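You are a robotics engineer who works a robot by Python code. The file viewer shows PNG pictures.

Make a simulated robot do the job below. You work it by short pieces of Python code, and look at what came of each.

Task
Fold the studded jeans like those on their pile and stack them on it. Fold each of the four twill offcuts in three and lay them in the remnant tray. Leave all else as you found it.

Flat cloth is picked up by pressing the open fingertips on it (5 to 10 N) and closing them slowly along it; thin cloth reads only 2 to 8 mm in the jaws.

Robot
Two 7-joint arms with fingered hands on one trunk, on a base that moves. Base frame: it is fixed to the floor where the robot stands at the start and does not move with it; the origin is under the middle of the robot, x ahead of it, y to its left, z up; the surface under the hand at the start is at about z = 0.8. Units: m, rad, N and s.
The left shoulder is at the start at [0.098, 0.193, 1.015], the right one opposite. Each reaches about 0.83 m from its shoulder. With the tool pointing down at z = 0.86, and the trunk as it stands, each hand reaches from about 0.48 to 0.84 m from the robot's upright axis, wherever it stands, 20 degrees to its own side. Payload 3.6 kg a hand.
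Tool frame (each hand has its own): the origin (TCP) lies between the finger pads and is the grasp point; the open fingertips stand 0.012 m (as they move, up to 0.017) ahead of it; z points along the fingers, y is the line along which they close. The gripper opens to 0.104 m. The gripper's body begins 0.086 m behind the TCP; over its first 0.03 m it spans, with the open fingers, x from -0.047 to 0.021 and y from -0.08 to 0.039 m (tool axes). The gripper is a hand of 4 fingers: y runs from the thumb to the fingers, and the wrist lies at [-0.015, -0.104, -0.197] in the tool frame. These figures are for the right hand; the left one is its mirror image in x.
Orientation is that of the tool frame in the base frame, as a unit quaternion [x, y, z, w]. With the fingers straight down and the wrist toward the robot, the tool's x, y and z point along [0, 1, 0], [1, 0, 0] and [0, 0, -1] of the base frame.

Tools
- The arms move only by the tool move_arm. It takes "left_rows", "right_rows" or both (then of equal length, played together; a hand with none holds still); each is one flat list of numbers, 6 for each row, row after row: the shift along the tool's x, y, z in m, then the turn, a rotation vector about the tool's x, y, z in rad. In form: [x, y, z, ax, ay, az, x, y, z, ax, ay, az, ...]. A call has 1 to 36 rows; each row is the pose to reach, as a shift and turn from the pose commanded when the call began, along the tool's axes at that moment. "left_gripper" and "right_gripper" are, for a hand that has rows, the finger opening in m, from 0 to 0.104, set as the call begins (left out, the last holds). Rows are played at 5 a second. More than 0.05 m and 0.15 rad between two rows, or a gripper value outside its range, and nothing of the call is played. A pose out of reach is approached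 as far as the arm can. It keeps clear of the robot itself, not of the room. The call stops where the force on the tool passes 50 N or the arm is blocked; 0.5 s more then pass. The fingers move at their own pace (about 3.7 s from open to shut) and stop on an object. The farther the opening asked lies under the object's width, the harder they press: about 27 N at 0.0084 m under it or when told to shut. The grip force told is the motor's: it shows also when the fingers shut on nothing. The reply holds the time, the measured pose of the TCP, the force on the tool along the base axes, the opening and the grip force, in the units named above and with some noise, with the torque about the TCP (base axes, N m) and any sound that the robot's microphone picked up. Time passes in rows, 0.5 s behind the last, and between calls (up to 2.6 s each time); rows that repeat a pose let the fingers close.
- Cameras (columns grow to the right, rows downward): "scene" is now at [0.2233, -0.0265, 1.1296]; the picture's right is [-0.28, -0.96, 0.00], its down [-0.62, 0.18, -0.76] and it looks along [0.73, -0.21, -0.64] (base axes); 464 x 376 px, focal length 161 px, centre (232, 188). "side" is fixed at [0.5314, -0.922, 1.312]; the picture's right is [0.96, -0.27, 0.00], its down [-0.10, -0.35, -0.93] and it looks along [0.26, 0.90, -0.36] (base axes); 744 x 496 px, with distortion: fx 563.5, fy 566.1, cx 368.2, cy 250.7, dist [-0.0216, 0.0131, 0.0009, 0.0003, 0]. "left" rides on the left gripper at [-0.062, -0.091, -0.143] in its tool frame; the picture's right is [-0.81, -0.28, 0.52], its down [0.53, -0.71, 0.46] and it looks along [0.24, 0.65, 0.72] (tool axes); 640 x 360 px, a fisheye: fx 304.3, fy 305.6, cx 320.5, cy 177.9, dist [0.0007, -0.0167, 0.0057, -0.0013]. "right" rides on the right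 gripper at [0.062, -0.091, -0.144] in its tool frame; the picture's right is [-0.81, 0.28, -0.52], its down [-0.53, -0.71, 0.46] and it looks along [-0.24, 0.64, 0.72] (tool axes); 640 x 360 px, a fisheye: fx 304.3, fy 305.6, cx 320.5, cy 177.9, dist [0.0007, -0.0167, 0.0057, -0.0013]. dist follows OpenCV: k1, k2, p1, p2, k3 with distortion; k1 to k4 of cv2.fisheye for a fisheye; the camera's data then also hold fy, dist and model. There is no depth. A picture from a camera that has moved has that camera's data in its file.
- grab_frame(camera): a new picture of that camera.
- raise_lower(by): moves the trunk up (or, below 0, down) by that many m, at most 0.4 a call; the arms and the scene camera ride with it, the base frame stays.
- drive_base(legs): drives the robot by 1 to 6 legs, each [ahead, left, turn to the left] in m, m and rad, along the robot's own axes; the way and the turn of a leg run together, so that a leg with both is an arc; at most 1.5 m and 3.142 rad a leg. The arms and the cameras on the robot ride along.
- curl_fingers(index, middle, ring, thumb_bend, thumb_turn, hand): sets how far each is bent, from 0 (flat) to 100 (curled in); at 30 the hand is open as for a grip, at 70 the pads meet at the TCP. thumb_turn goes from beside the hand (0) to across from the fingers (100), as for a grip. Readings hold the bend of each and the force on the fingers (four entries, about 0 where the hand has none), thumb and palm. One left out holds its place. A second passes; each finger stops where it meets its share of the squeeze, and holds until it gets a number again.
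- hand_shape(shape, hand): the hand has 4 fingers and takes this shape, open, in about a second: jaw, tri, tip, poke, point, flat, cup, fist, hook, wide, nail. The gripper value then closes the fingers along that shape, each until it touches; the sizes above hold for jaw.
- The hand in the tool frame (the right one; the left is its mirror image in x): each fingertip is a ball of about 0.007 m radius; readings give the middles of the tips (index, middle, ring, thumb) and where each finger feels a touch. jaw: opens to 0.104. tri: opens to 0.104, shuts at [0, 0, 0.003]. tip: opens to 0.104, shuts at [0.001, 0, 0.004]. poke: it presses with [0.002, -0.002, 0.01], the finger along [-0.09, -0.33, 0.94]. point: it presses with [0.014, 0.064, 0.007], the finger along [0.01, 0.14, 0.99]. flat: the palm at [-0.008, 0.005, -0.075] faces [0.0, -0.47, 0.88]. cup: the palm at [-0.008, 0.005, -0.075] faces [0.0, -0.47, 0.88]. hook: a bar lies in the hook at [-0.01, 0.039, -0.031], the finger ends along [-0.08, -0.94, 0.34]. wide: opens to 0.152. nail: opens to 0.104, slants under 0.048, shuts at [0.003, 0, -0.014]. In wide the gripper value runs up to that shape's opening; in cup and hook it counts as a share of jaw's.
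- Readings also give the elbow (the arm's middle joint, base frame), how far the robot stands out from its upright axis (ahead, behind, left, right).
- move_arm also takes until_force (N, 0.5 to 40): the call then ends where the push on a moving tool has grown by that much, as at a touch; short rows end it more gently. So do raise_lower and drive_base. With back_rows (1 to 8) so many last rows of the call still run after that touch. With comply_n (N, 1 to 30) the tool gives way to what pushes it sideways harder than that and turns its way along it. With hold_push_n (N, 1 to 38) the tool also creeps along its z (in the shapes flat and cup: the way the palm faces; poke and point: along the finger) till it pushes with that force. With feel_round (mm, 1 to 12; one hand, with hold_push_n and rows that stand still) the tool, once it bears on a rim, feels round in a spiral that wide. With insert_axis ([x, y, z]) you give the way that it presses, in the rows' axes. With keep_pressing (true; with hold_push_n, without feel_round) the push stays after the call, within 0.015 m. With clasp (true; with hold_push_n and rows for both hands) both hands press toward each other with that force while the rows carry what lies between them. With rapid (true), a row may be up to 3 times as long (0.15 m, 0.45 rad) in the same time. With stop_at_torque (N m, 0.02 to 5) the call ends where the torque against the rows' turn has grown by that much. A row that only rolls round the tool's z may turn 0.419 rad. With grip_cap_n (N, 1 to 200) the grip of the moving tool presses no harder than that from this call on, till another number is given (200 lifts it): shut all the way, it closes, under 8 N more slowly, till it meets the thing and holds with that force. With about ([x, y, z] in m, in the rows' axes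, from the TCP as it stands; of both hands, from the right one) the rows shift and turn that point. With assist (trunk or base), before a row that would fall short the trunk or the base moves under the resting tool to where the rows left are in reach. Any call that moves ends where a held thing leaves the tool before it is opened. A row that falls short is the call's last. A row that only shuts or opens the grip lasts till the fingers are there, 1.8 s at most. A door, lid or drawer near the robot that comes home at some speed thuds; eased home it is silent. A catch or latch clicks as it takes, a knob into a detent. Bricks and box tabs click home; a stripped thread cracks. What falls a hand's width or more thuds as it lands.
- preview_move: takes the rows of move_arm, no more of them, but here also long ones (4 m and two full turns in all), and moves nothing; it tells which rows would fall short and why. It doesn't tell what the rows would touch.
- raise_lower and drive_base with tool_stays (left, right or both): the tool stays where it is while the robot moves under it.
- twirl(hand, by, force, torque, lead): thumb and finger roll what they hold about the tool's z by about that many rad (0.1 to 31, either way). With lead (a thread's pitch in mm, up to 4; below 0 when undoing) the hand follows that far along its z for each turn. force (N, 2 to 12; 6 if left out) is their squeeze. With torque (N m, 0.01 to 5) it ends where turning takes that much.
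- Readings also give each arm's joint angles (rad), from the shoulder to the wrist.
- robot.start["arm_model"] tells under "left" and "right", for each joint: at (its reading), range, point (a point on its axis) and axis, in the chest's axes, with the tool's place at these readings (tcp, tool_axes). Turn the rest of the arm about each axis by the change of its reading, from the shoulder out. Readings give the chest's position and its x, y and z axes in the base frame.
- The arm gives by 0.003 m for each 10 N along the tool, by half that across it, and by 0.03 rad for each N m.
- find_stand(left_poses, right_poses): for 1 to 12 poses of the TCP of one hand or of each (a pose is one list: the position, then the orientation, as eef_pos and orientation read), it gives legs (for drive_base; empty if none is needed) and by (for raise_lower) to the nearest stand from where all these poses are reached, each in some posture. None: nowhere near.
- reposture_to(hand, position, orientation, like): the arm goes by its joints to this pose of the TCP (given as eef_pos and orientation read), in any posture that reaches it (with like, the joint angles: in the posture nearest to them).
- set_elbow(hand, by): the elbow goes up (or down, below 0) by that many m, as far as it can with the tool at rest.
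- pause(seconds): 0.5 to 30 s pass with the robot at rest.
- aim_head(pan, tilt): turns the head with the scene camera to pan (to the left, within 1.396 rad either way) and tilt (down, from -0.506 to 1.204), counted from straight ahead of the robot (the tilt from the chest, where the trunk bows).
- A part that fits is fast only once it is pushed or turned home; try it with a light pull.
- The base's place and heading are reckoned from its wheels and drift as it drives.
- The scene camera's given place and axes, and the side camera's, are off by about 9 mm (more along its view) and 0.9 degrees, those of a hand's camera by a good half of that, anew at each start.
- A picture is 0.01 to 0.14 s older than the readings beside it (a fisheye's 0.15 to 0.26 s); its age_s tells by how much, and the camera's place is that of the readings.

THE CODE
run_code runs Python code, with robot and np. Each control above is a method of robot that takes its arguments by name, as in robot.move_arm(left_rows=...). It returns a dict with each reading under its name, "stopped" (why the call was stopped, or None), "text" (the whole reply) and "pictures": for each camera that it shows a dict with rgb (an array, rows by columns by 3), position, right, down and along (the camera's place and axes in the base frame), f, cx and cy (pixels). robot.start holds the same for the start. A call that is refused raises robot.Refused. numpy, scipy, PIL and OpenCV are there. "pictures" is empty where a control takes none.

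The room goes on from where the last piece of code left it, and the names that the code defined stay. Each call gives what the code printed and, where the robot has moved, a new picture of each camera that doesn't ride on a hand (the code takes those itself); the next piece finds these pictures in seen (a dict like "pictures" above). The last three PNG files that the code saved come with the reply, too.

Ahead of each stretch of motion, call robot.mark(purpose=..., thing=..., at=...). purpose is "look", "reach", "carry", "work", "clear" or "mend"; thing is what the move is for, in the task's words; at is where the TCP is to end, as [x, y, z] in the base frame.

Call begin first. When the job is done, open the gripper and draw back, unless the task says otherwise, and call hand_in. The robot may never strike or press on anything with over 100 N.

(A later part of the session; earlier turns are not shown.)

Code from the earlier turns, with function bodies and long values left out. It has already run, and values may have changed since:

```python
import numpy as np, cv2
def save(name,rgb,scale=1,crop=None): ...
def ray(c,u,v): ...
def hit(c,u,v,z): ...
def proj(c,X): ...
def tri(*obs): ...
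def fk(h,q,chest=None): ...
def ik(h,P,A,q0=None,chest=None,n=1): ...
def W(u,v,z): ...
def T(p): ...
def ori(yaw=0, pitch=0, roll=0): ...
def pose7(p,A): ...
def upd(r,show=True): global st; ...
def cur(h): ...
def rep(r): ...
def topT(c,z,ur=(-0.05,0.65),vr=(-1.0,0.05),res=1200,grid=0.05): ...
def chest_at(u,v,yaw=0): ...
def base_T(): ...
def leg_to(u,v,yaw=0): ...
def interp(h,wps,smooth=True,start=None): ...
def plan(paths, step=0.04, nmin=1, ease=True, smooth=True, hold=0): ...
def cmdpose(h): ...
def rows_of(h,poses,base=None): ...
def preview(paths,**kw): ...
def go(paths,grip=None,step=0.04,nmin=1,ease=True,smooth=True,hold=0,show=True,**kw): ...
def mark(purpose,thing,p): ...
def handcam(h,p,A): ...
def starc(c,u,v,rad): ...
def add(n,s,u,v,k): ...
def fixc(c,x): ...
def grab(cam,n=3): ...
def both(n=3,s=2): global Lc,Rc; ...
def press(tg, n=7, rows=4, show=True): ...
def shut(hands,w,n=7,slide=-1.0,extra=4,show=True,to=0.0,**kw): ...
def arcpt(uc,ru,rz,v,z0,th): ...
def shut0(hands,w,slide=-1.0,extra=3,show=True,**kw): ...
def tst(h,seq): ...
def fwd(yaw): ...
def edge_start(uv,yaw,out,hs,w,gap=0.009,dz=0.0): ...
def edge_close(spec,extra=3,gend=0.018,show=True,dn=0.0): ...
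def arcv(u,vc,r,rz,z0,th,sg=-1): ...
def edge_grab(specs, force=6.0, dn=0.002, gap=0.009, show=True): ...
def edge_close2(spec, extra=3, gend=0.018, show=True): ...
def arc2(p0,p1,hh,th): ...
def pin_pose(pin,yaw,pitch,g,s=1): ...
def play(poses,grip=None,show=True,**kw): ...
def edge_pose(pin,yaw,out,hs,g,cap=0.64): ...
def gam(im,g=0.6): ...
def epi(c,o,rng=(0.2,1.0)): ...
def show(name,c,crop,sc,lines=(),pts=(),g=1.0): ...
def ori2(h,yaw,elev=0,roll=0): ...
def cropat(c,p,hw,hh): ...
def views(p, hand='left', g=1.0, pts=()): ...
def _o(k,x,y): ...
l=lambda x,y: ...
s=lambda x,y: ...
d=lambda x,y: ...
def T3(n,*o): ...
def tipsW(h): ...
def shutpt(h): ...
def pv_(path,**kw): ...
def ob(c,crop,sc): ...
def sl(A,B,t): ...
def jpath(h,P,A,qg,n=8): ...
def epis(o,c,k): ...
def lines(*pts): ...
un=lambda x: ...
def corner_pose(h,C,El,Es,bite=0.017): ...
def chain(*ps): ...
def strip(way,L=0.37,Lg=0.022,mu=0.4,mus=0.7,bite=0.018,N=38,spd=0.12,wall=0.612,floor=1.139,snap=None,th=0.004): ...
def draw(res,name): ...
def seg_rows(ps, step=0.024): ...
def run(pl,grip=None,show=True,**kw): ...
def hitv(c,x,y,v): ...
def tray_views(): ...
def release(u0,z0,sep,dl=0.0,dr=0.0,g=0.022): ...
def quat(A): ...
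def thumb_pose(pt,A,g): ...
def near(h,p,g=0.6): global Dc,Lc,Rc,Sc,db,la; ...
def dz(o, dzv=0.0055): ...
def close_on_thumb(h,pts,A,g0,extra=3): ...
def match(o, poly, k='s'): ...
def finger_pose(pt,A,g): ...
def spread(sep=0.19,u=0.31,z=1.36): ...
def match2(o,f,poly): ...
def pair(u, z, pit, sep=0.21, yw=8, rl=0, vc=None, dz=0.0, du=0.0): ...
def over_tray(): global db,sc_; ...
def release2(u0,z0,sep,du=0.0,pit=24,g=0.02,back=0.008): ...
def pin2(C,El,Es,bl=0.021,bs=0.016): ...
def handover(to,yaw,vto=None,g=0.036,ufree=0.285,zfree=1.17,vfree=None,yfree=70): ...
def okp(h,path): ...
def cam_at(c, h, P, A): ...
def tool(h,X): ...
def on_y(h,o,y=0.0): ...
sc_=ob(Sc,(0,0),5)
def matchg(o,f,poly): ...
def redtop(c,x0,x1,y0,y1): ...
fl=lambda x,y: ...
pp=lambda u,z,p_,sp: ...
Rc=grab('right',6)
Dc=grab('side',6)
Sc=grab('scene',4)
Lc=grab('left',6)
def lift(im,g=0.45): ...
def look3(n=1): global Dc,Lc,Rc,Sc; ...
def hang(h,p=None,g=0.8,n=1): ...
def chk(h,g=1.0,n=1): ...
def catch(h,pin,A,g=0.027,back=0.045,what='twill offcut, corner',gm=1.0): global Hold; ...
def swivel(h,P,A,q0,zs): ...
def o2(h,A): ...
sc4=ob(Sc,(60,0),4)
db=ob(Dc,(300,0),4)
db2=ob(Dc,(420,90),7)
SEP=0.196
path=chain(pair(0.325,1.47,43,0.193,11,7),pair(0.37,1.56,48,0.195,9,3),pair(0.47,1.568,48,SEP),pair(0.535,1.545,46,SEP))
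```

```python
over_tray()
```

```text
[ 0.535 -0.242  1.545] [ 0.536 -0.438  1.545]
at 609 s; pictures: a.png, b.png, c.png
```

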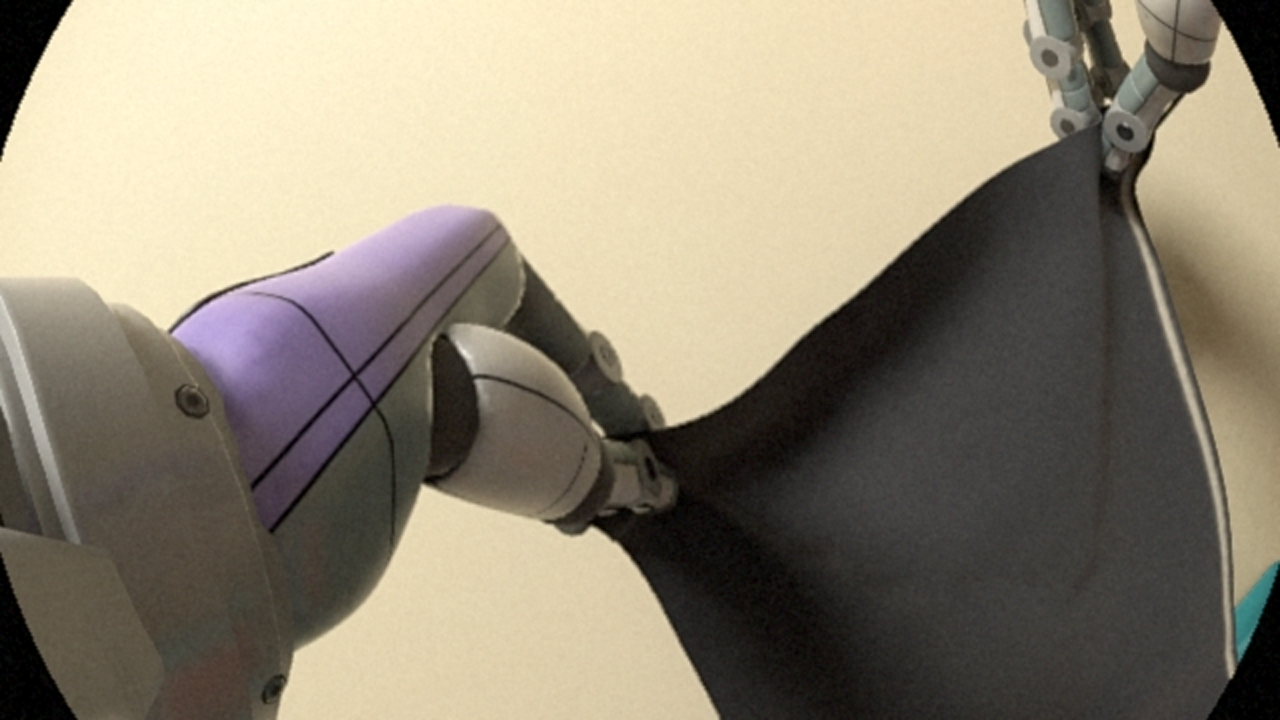

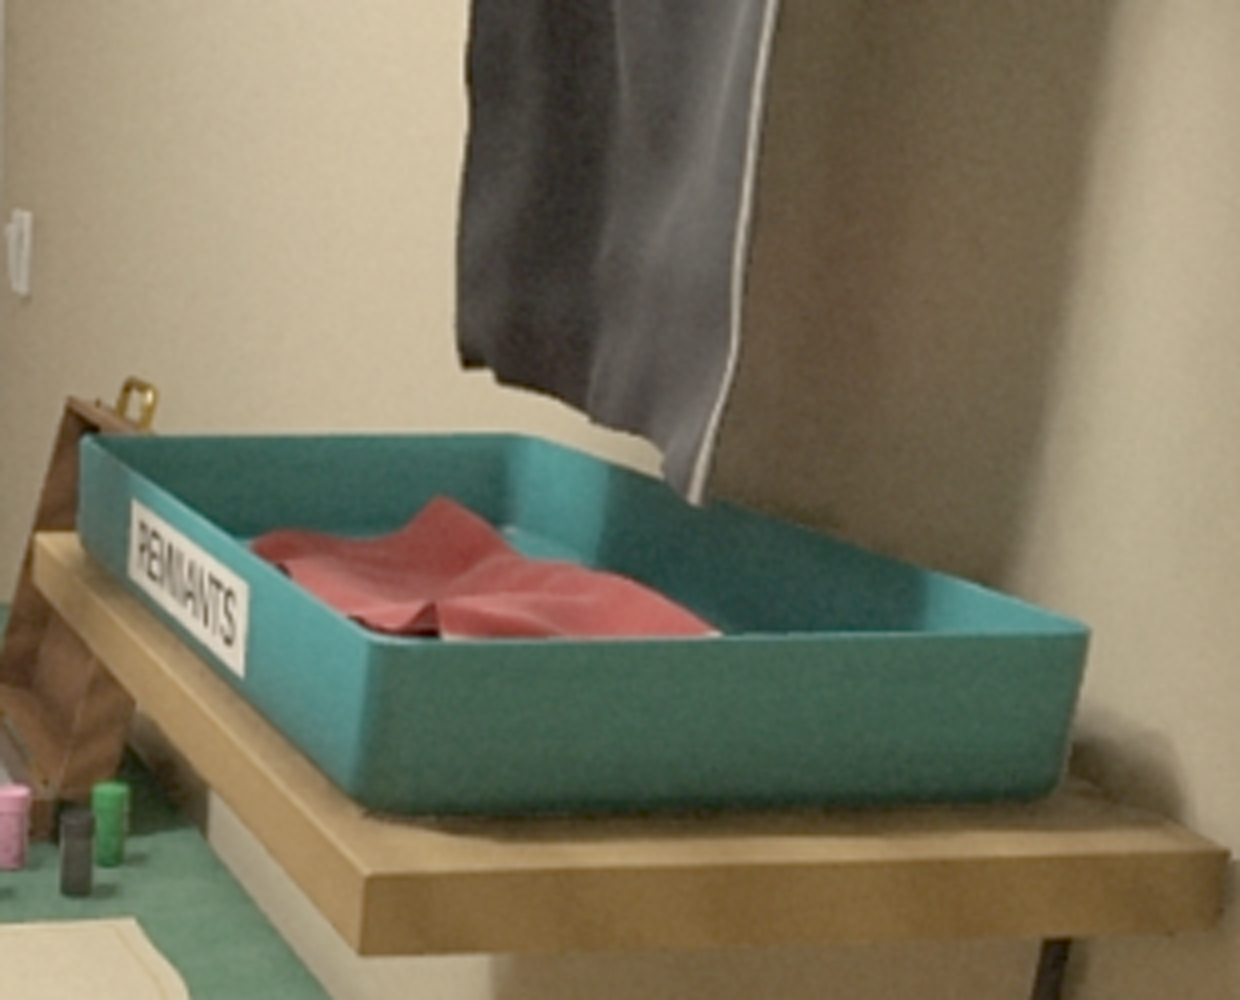

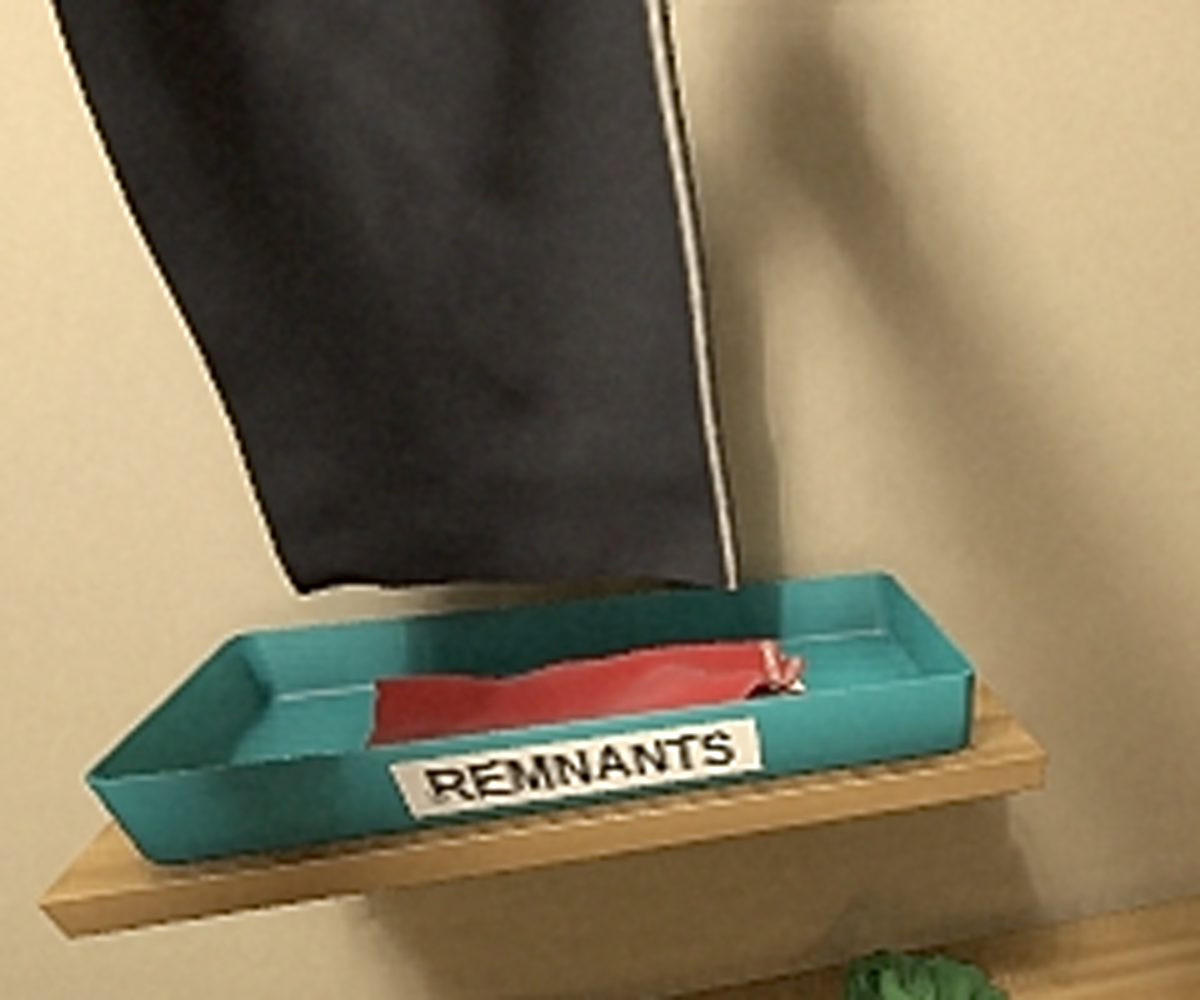

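```python
BL=T3('BL',sc_(300,593),db(463,368)); BR=T3('BR',sc_(736,590),db(700,505))
for q in ((400,587),(500,583),(600,577),(680,583)): matchg(sc_(*q),db,[(495,380),(545,392),(590,422),(650,440),(668,480),(700,505)])
T3('redpeak',sc_(378,682),db(443,498))
for q in ((378,682),(370,742),(775,642),(800,660)): print(T(hit(*sc_(*q),1.162)).round(3))
```

```text
BL [ 0.56  -0.191  1.218] [0.0, 0.0]
BR [ 0.551 -0.441  1.2  ] [0.0001, 0.0001]
[ 0.581 -0.238  1.212] 0.0 [551. 396.]
[ 0.565 -0.298  1.213] 0.0 [573. 411.]
[ 0.546 -0.359  1.217] 0.0 [589. 421.]
[ 0.553 -0.406  1.207] 0.0 [663. 468.]
redpeak [ 0.547 -0.214  1.168] [0.0008, 0.0008]
[ 0.562 -0.209  1.162]
[ 0.47  -0.224  1.162]
[ 0.557 -0.463  1.162]
[ 0.519 -0.474  1.162]
at 609 s; pictures: none, as the robot has not moved
```

```python
DZ=-0.006
ps=[pair(0.539,1.501,45,SEP,dz=DZ),pair(0.429,1.392,38,SEP,dz=DZ),pair(0.568,1.275,30,SEP,dz=DZ)]
pl=seg_rows(ps,0.022); print(len(pl['left']))
mark('work','black twill offcut, fold in three',ps[-1]['right'][0]); run(pl)
```

```text
23
t 614.2 stopped: None
  left uvz [ 0.565 -0.242  1.271] F [-1.3, 1.3, 0.1] w 0.0 g 27.1 q [1.79, 0.38, -0.78, 1.2, 0.63, -1.12, 0.44] elb [ 0.17 -0.08  1.23]
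  right uvz [ 0.565 -0.438  1.284] F [-0.3, 0.5, 0.0] w 0.0 g 27.0 q [1.98, 0.34, -1.11, 1.14, 0.74, -1.06, 0.66] elb [ 0.18 -0.64  1.28]
   ["left joints allow a turn about the tool's z of: [0.873, -1.396]", "right joints allow a turn about the tool's z of: [1.222, -0.873]"]
at 614 s; pictures: scene, side
```

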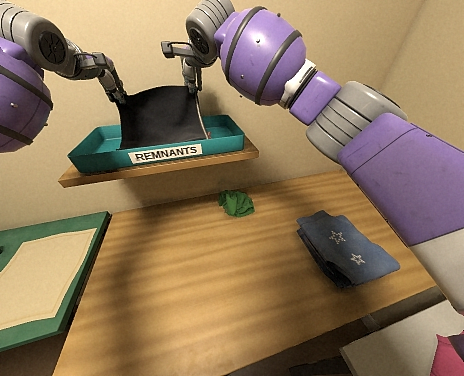

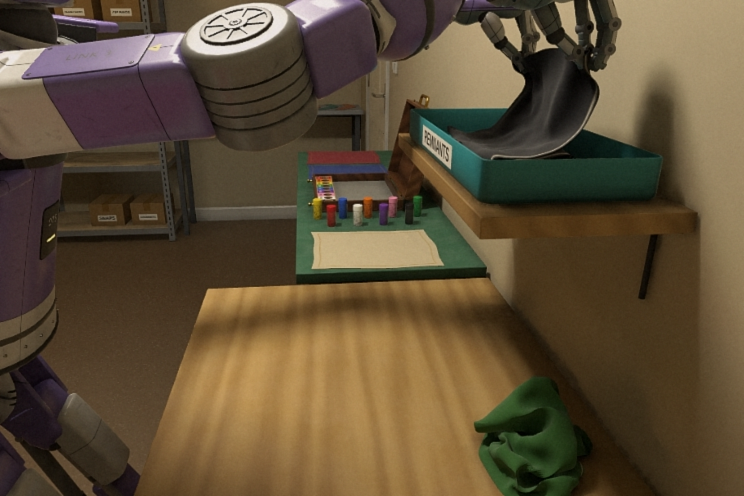

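```python
look3(2); show('a.png',Dc,(390,20,700,250),4,g=0.5); save('b.png',gam(Lc['rgb'],0.55),2); save('c.png',gam(Rc['rgb'],0.55),2); db=ob(Dc,(390,20),4); la=ob(Lc,(0,0),2); ra=ob(Rc,(0,0),2)
```

```text
at 614 s; pictures: a.png, b.png, c.png
```

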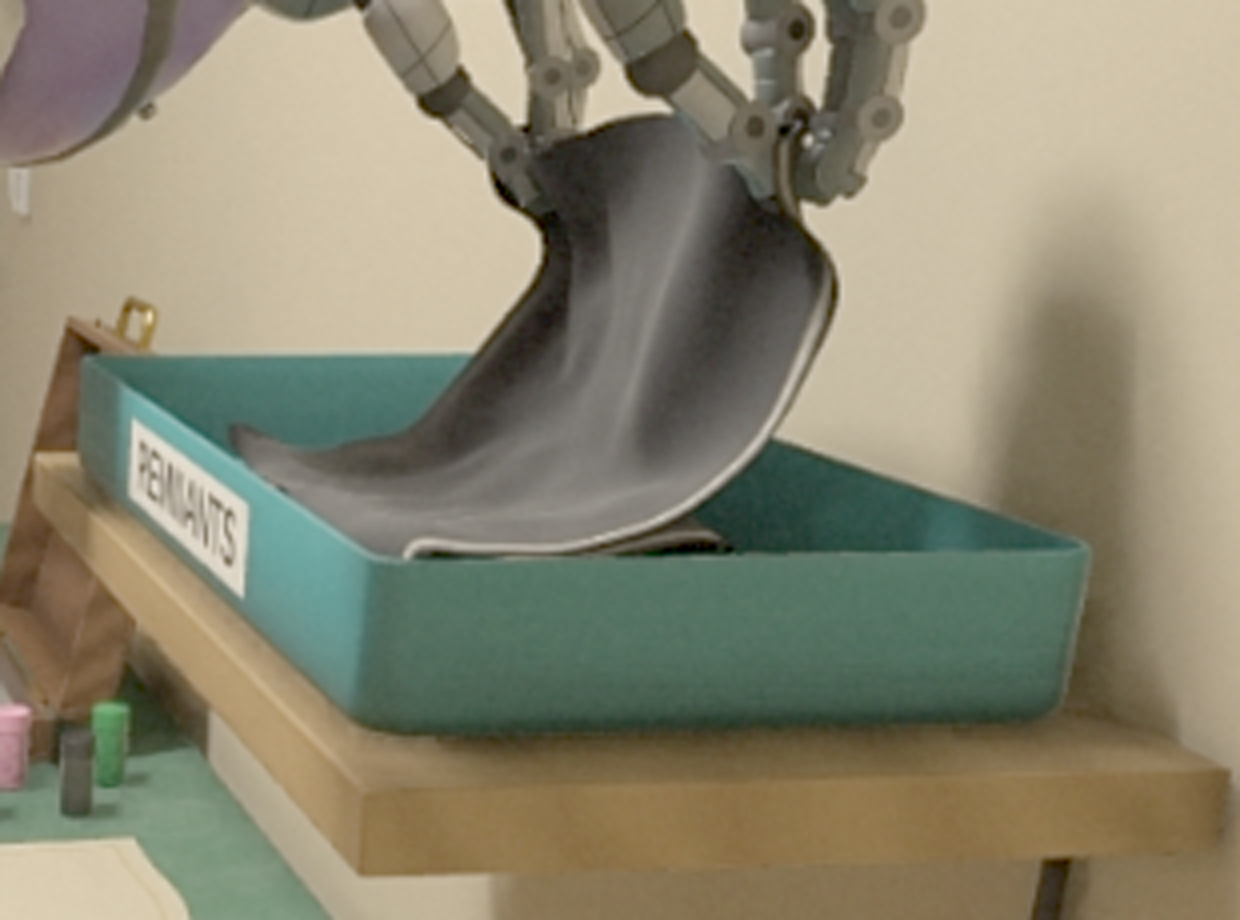

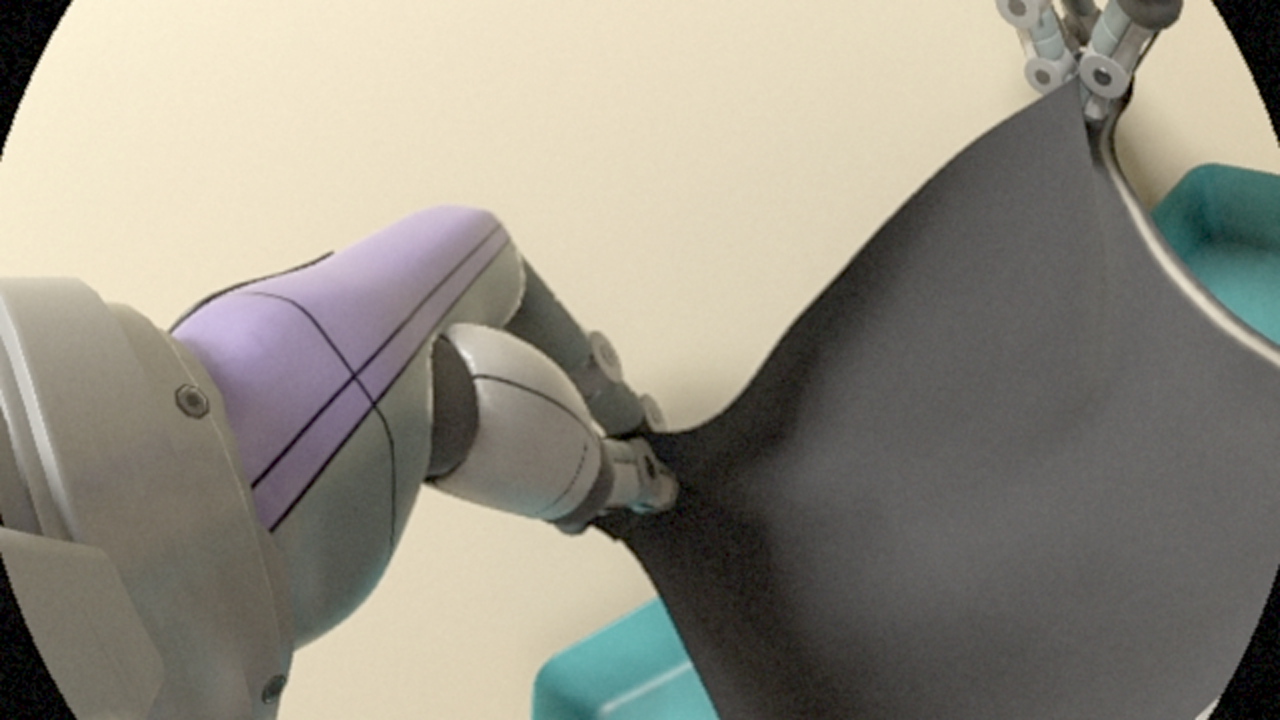

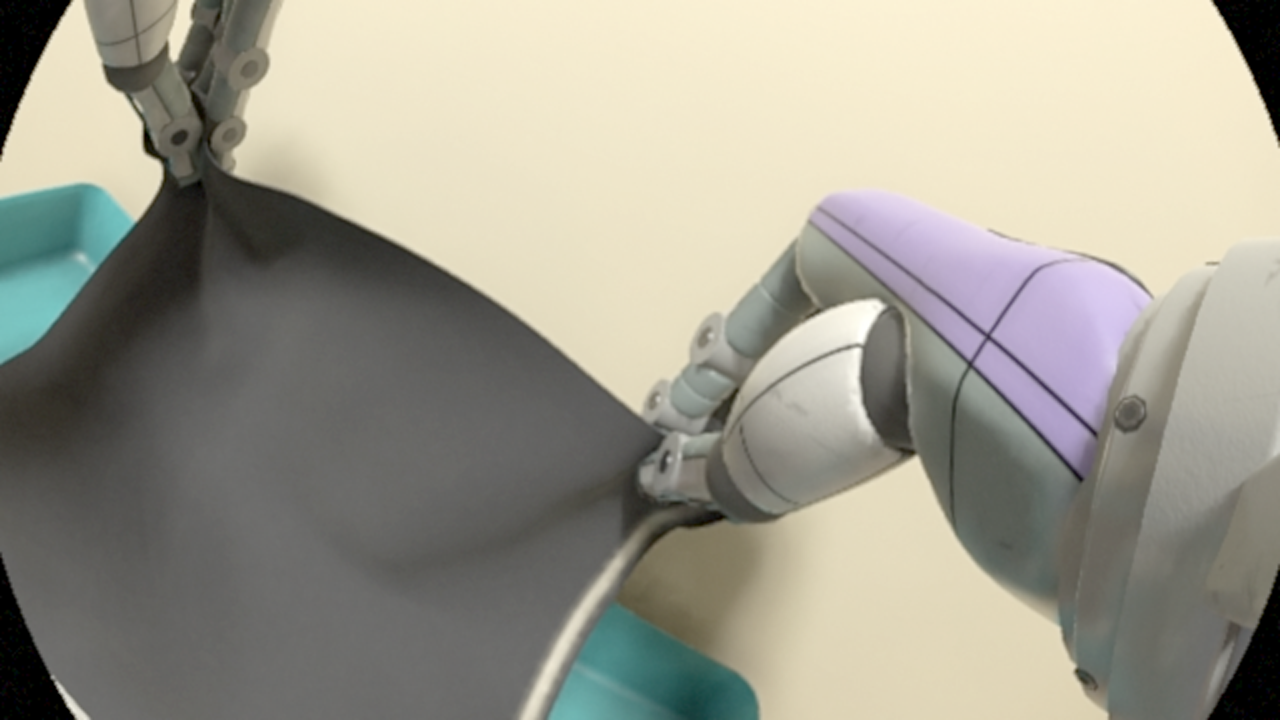

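```python
show('a.png',Sc,(100,70,240,170),9,g=0.55); s3=ob(Sc,(100,70),9)
edge=[(405,556),(420,543),(480,545),(570,545),(660,522),(730,472),(785,405),(825,320),(832,265),(800,222)]
P=np.array([T(hitv(*db(*q),-0.458)) for q in edge]); print(P.round(3)); print(np.linalg.norm(np.diff(P,axis=0),axis=1).sum())
print(T(hitv(*db(725,545),-0.458)).round(3),T(hitv(*db(690,520),-0.42)).round(3))
edge=[(232,428),(300,450),(370,437),(410,428),(470,362),(540,270),(545,215)]
P=np.array([T(hitv(*db(*q),-0.215)) for q in edge]); print(P.round(3)); print(np.linalg.norm(np.diff(P,axis=0),axis=1).sum())
```

```text
[[ 0.452 -0.458  1.164]
 [ 0.456 -0.458  1.168]
 [ 0.476 -0.458  1.167]
 [ 0.505 -0.458  1.167]
 [ 0.534 -0.458  1.173]
 [ 0.555 -0.458  1.189]
 [ 0.57  -0.458  1.209]
 [ 0.579 -0.458  1.235]
 [ 0.579 -0.458  1.251]
 [ 0.567 -0.458  1.263]]
0.19667763406609132
[ 0.556 -0.458  1.166] [ 0.562 -0.42   1.166]
[[ 0.458 -0.215  1.166]
 [ 0.487 -0.215  1.157]
 [ 0.517 -0.215  1.161]
 [ 0.534 -0.215  1.165]
 [ 0.557 -0.215  1.191]
 [ 0.583 -0.215  1.228]
 [ 0.583 -0.215  1.249]]
0.17966488279169424
at 614 s; pictures: a.png
```

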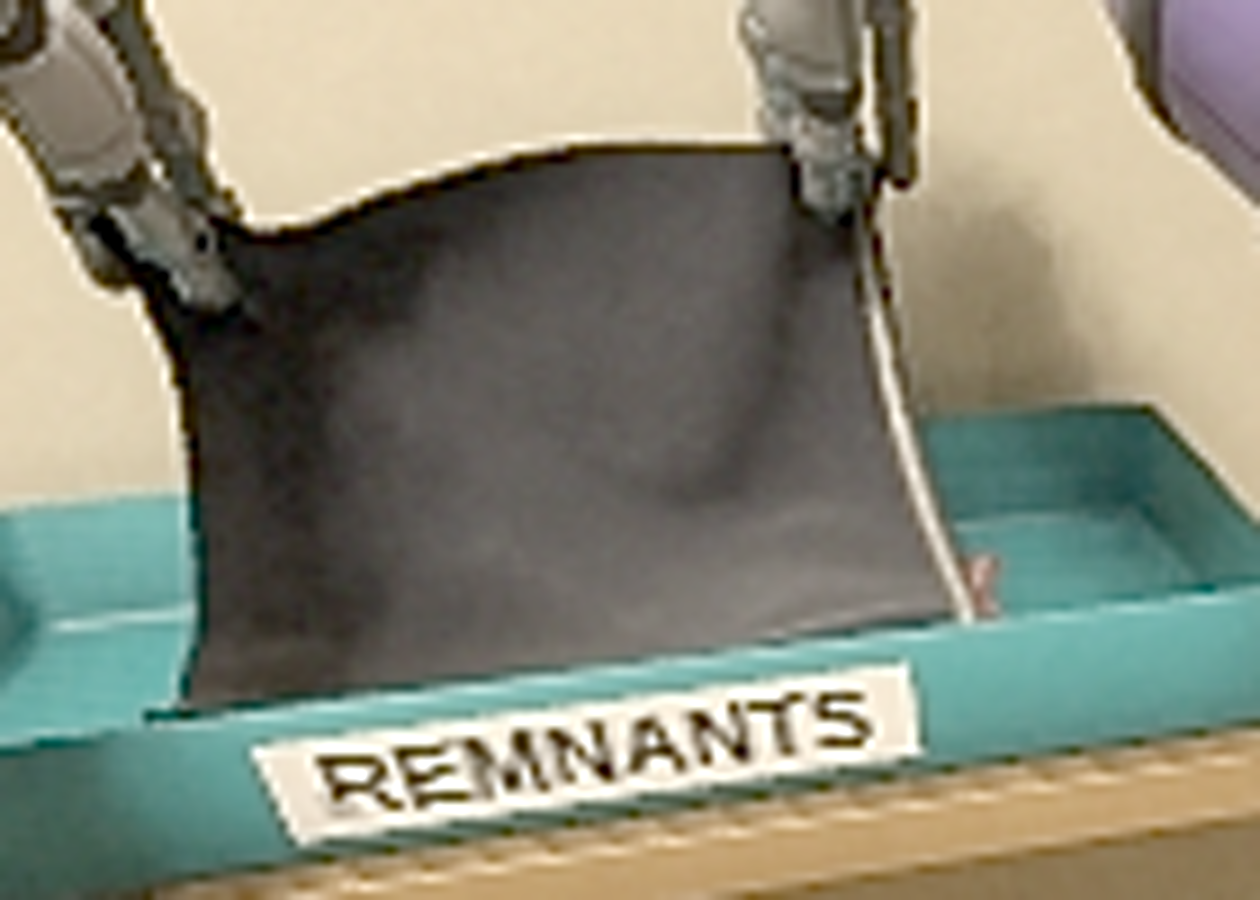

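```python
SEP=0.199
path=chain(pair(0.575,1.262,29,SEP,dz=-0.005),pair(0.529,1.228,27,SEP,dz=-0.003,du=0.002),pair(0.480,1.196,24,SEP,du=0.004))
print(pv_(path,step=0.018))
mark('work','black twill offcut, fold in three',path['right'][-1][0]); go(path,step=0.018)
look3(2); show('a.png',Dc,(390,20,700,250),4,g=0.5); save('b.png',gam(Lc['rgb'],0.55),2); save('c.png',gam(Rc['rgb'],0.55),2); db=ob(Dc,(390,20),4); la=ob(Lc,(0,0),2); ra=ob(Rc,(0,0),2)
```

```text
(9, 'every row is in reach')
t 616.8 stopped: None
  left uvz [ 0.482 -0.24   1.199] F [-0.9, 1.0, -0.1] w 0.0 g 26.6 q [1.59, 0.56, -0.79, 1.66, 0.63, -1.32, 0.63] elb [ 0.14 -0.03  1.18]
  right uvz [ 0.475 -0.44   1.199] F [-0.3, 0.5, 0.1] w 0.0 g 27.0 q [1.8, 0.55, -1.13, 1.67, 0.66, -1.28, 0.92] elb [ 0.15 -0.7   1.23]
   ["left joints allow a turn about the tool's z of: [1.745, -1.222]", "right joints allow a turn about the tool's z of: [2.094, -1.92]"]
  err left [-0.0002  0.0006 -0.0003] 0.005
  err right [ 0.0004  0.0002 -0.0003] 0.006
at 617 s; pictures: scene, side, a.png, b.png, c.png
```

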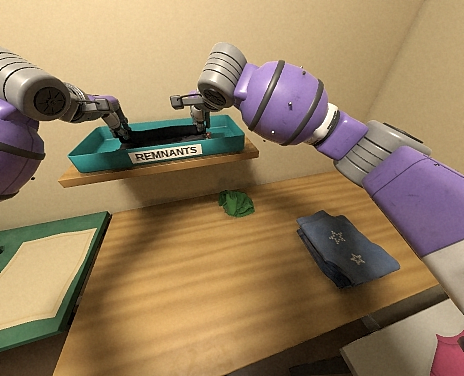

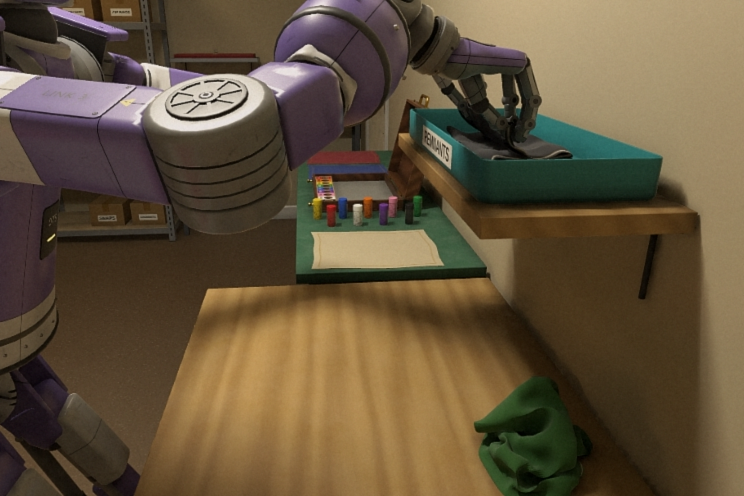

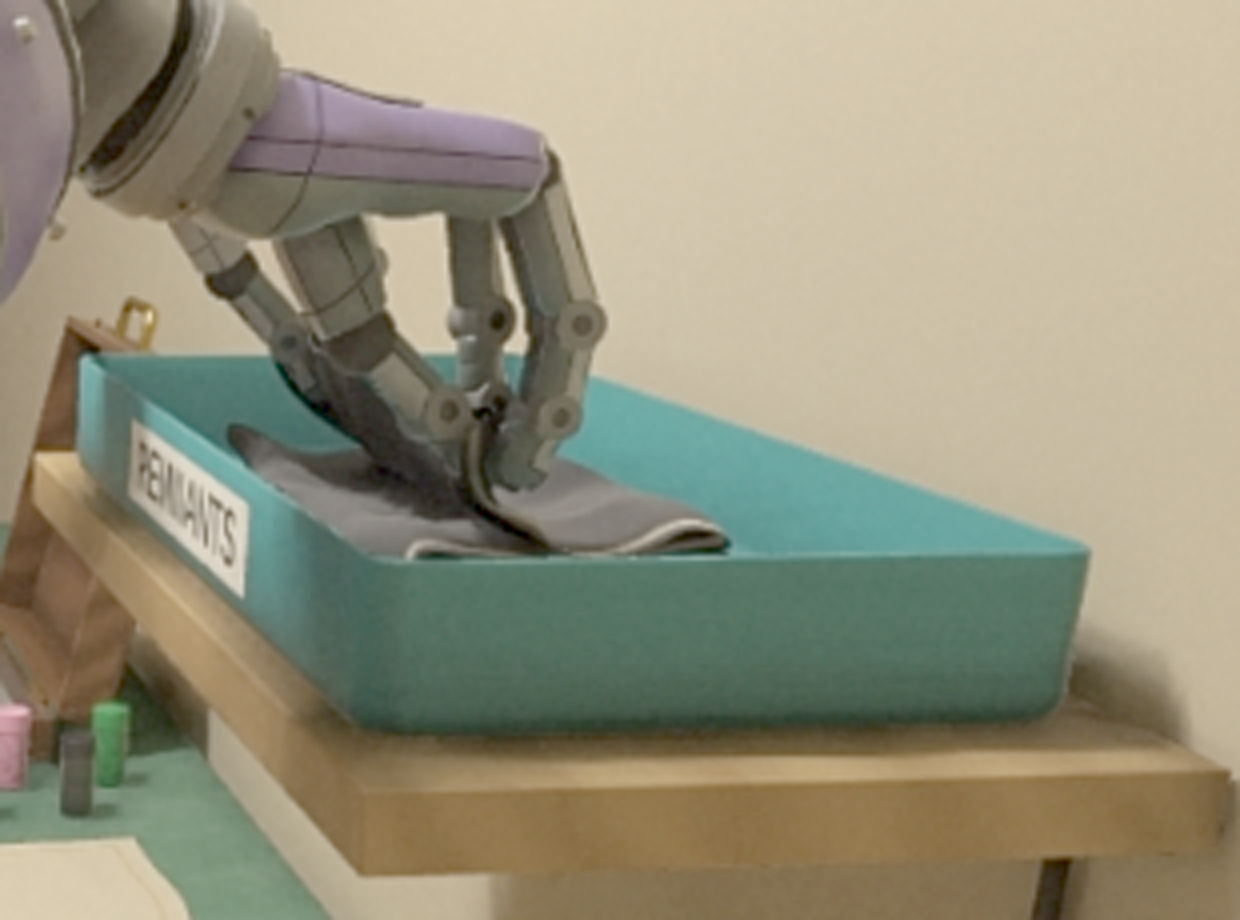

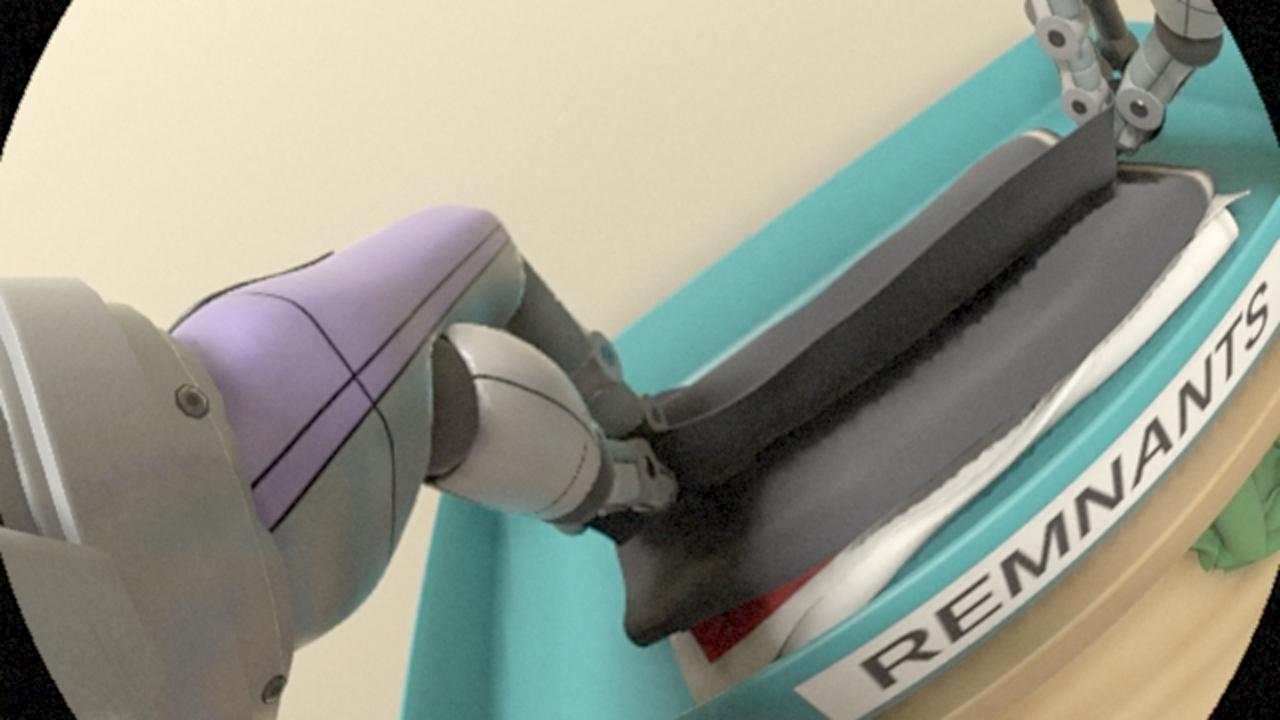

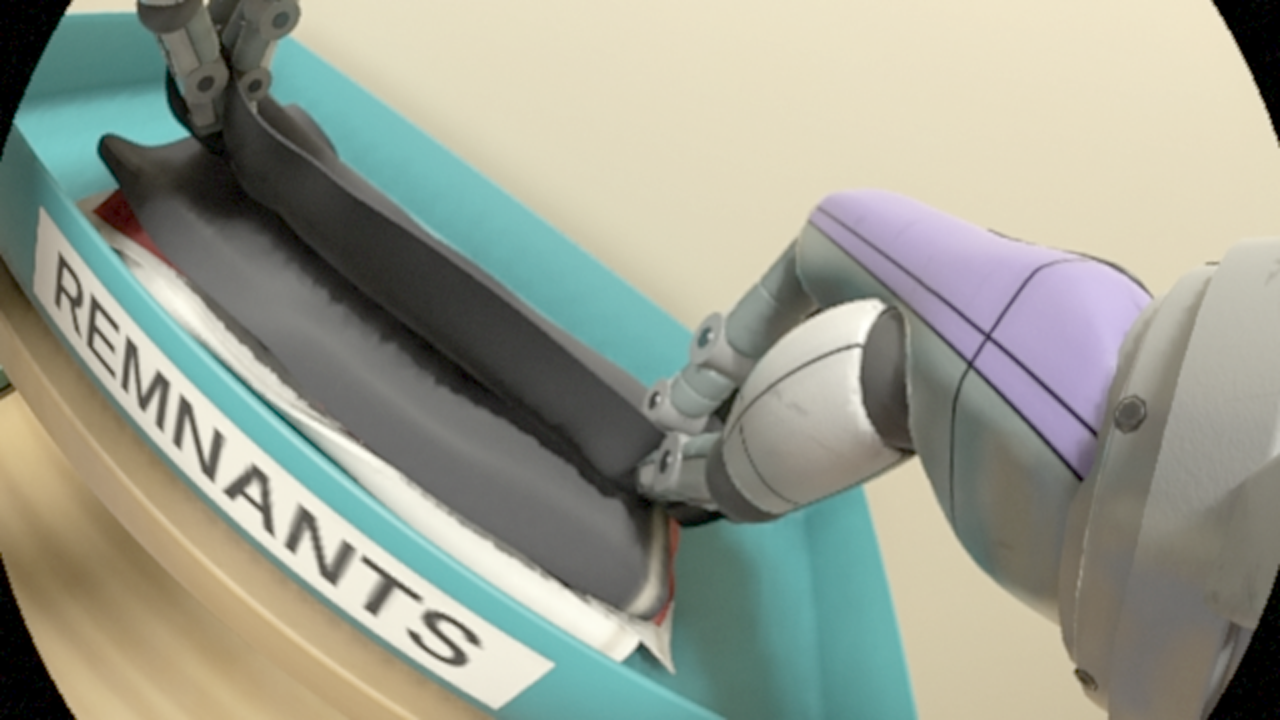

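```python
u0,z0,DU=0.470,1.187,0.004
pp=lambda u,z,p_,sp: pair(u,z,p_,sp,du=DU)
mark('work','black twill offcut, fold in three',pp(u0,z0,24,SEP)['right'][0])
run(chain(pp(0.476,1.192,24,SEP),pp(u0+0.002,z0+0.001,24,SEP),pp(u0,z0,24,SEP)),show=False)
mark('clear','black twill offcut',pp(u0-0.005,z0+0.008,22,SEP+0.042)['right'][0])
run(chain(*[pp(u0,z0+0.001*min(i,2),24,SEP) for i in range(4)],pp(u0-0.002,z0+0.004,23,SEP+0.016),pp(u0-0.004,z0+0.006,22,SEP+0.030),pp(u0-0.005,z0+0.008,22,SEP+0.042)),grip={'left':0.022,'right':0.022})
look3(2); show('a.png',Dc,(390,20,700,250),4,g=0.5); save('b.png',gam(Lc['rgb'],0.55),2); save('c.png',gam(Rc['rgb'],0.55),2)
```

```text
t 619.9 stopped: None
  left uvz [ 0.467 -0.219  1.199] F [-0.8, 1.1, 0.0] w 0.023 g 0.1 q [1.59, 0.63, -0.79, 1.72, 0.68, -1.36, 0.62] elb [ 0.13 -0.01  1.18]
  right uvz [ 0.46  -0.46   1.199] F [0.1, 0.5, 0.2] w 0.0234 g 0.0 q [1.79, 0.61, -1.1, 1.73, 0.73, -1.31, 0.88] elb [ 0.14 -0.72  1.23]
   ["left joints allow a turn about the tool's z of: [1.92, -2.269]", "right joints allow a turn about the tool's z of: [2.269, -1.92]"]
at 620 s; pictures: scene, side, a.png, b.png, c.png
```

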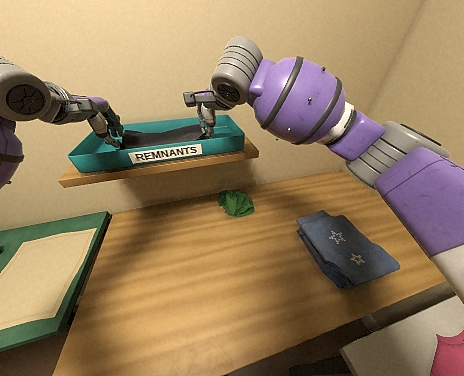

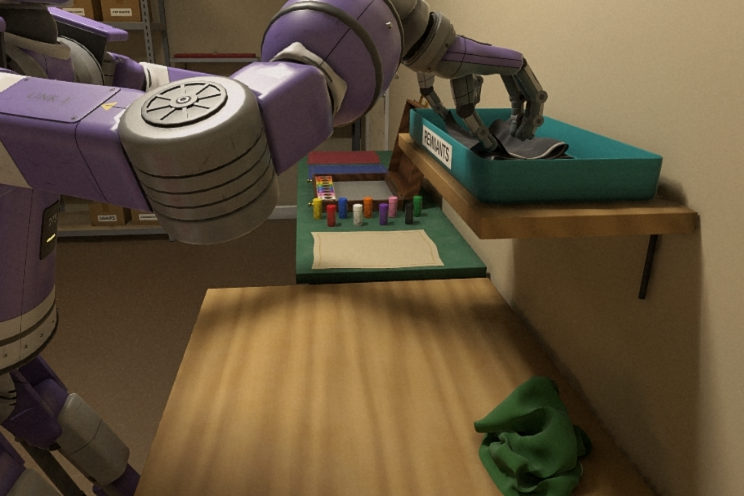

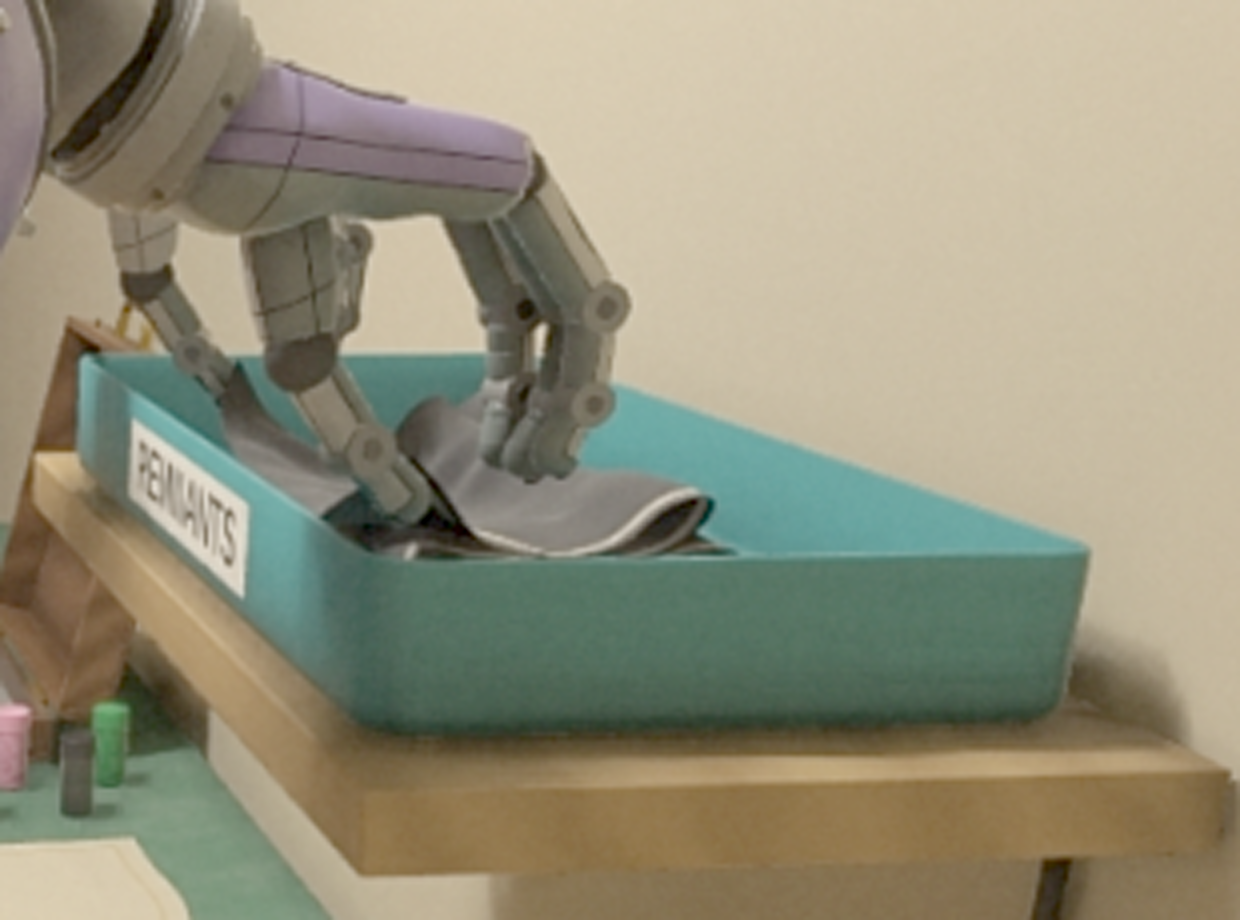

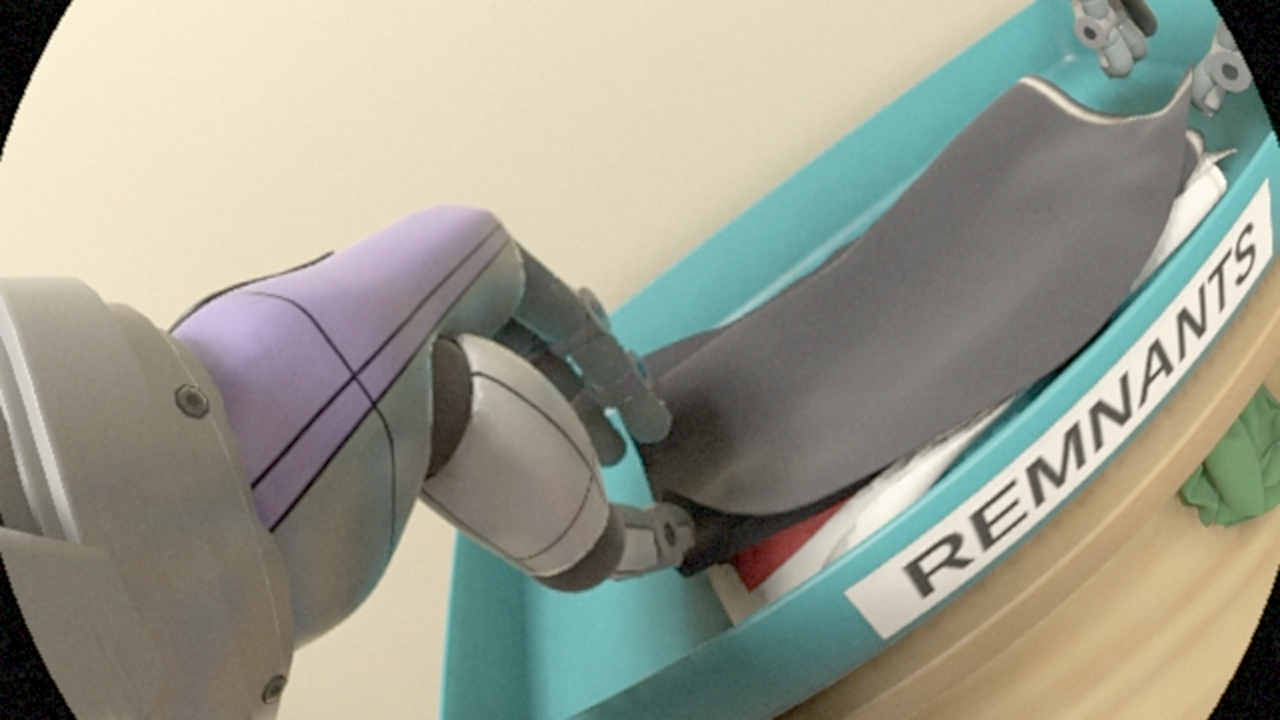

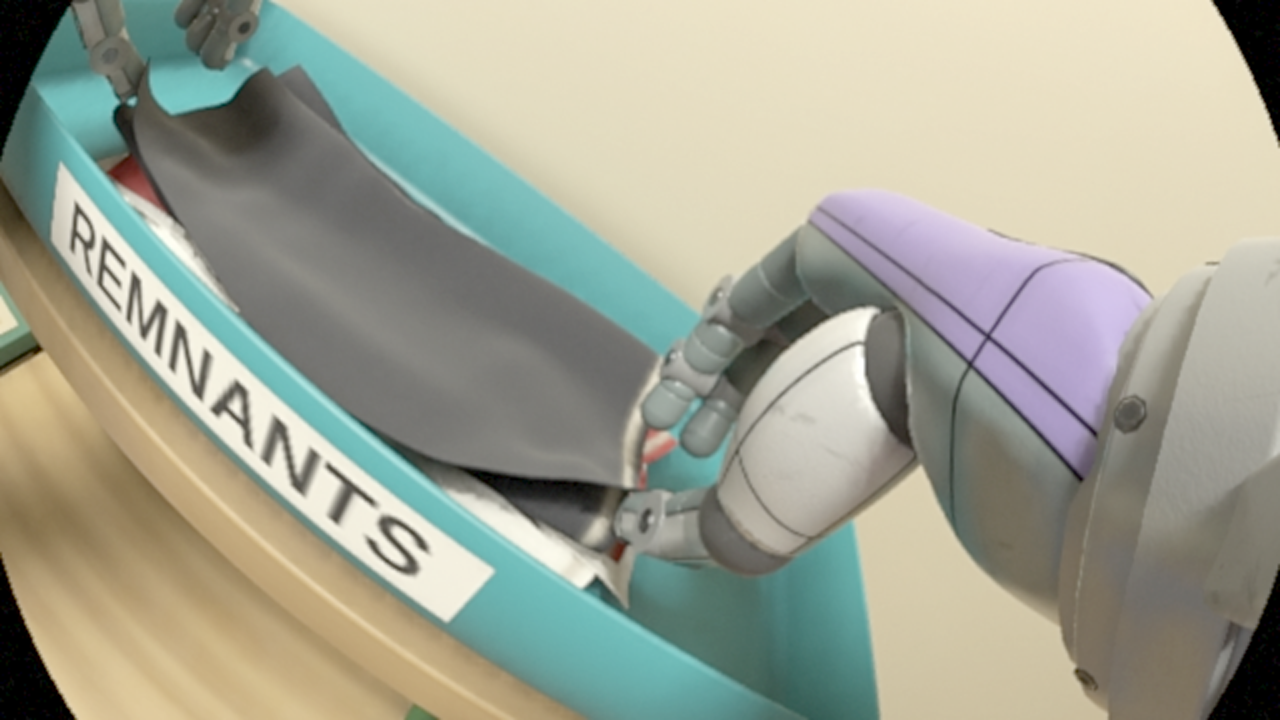

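```python
mark('clear','black twill offcut',pp(0.43,1.265,26,SEP+0.08)['right'][0])
go(chain(pp(0.463,1.200,22,SEP+0.066),pp(0.461,1.212,22,SEP+0.082),pp(0.455,1.24,24,SEP+0.085),pp(0.43,1.268,26,SEP+0.085)),step=0.018)
look3(2); show('a.png',Dc,(390,20,700,250),4,g=0.5); save('b.png',gam(Lc['rgb'],0.55),2); save('c.png',gam(Rc['rgb'],0.55),2); db=ob(Dc,(390,20),4); la=ob(Lc,(0,0),2); ra=ob(Rc,(0,0),2)
```

```text
t 621.6 stopped: None
  left uvz [ 0.433 -0.197  1.271] F [-1.0, 1.7, 0.0] w 0.023 g 0.1 q [1.68, 0.7, -0.69, 1.81, 0.79, -1.46, 0.61] elb [0.12 0.01 1.21]
  right uvz [ 0.425 -0.482  1.271] F [0.0, 0.5, 0.1] w 0.0234 g 0.0 q [1.92, 0.7, -1.04, 1.85, 0.82, -1.42, 0.88] elb [ 0.13 -0.74  1.26]
   ["left joints allow a turn about the tool's z of: [2.094, -2.618]", "right joints allow a turn about the tool's z of: [2.618, -2.269]"]
  err left [0.0009 0.0006 0.0002] 0.011
  err right [ 0.0002 -0.0001  0.0002] 0.009
at 622 s; pictures: scene, side, a.png, b.png, c.png
```

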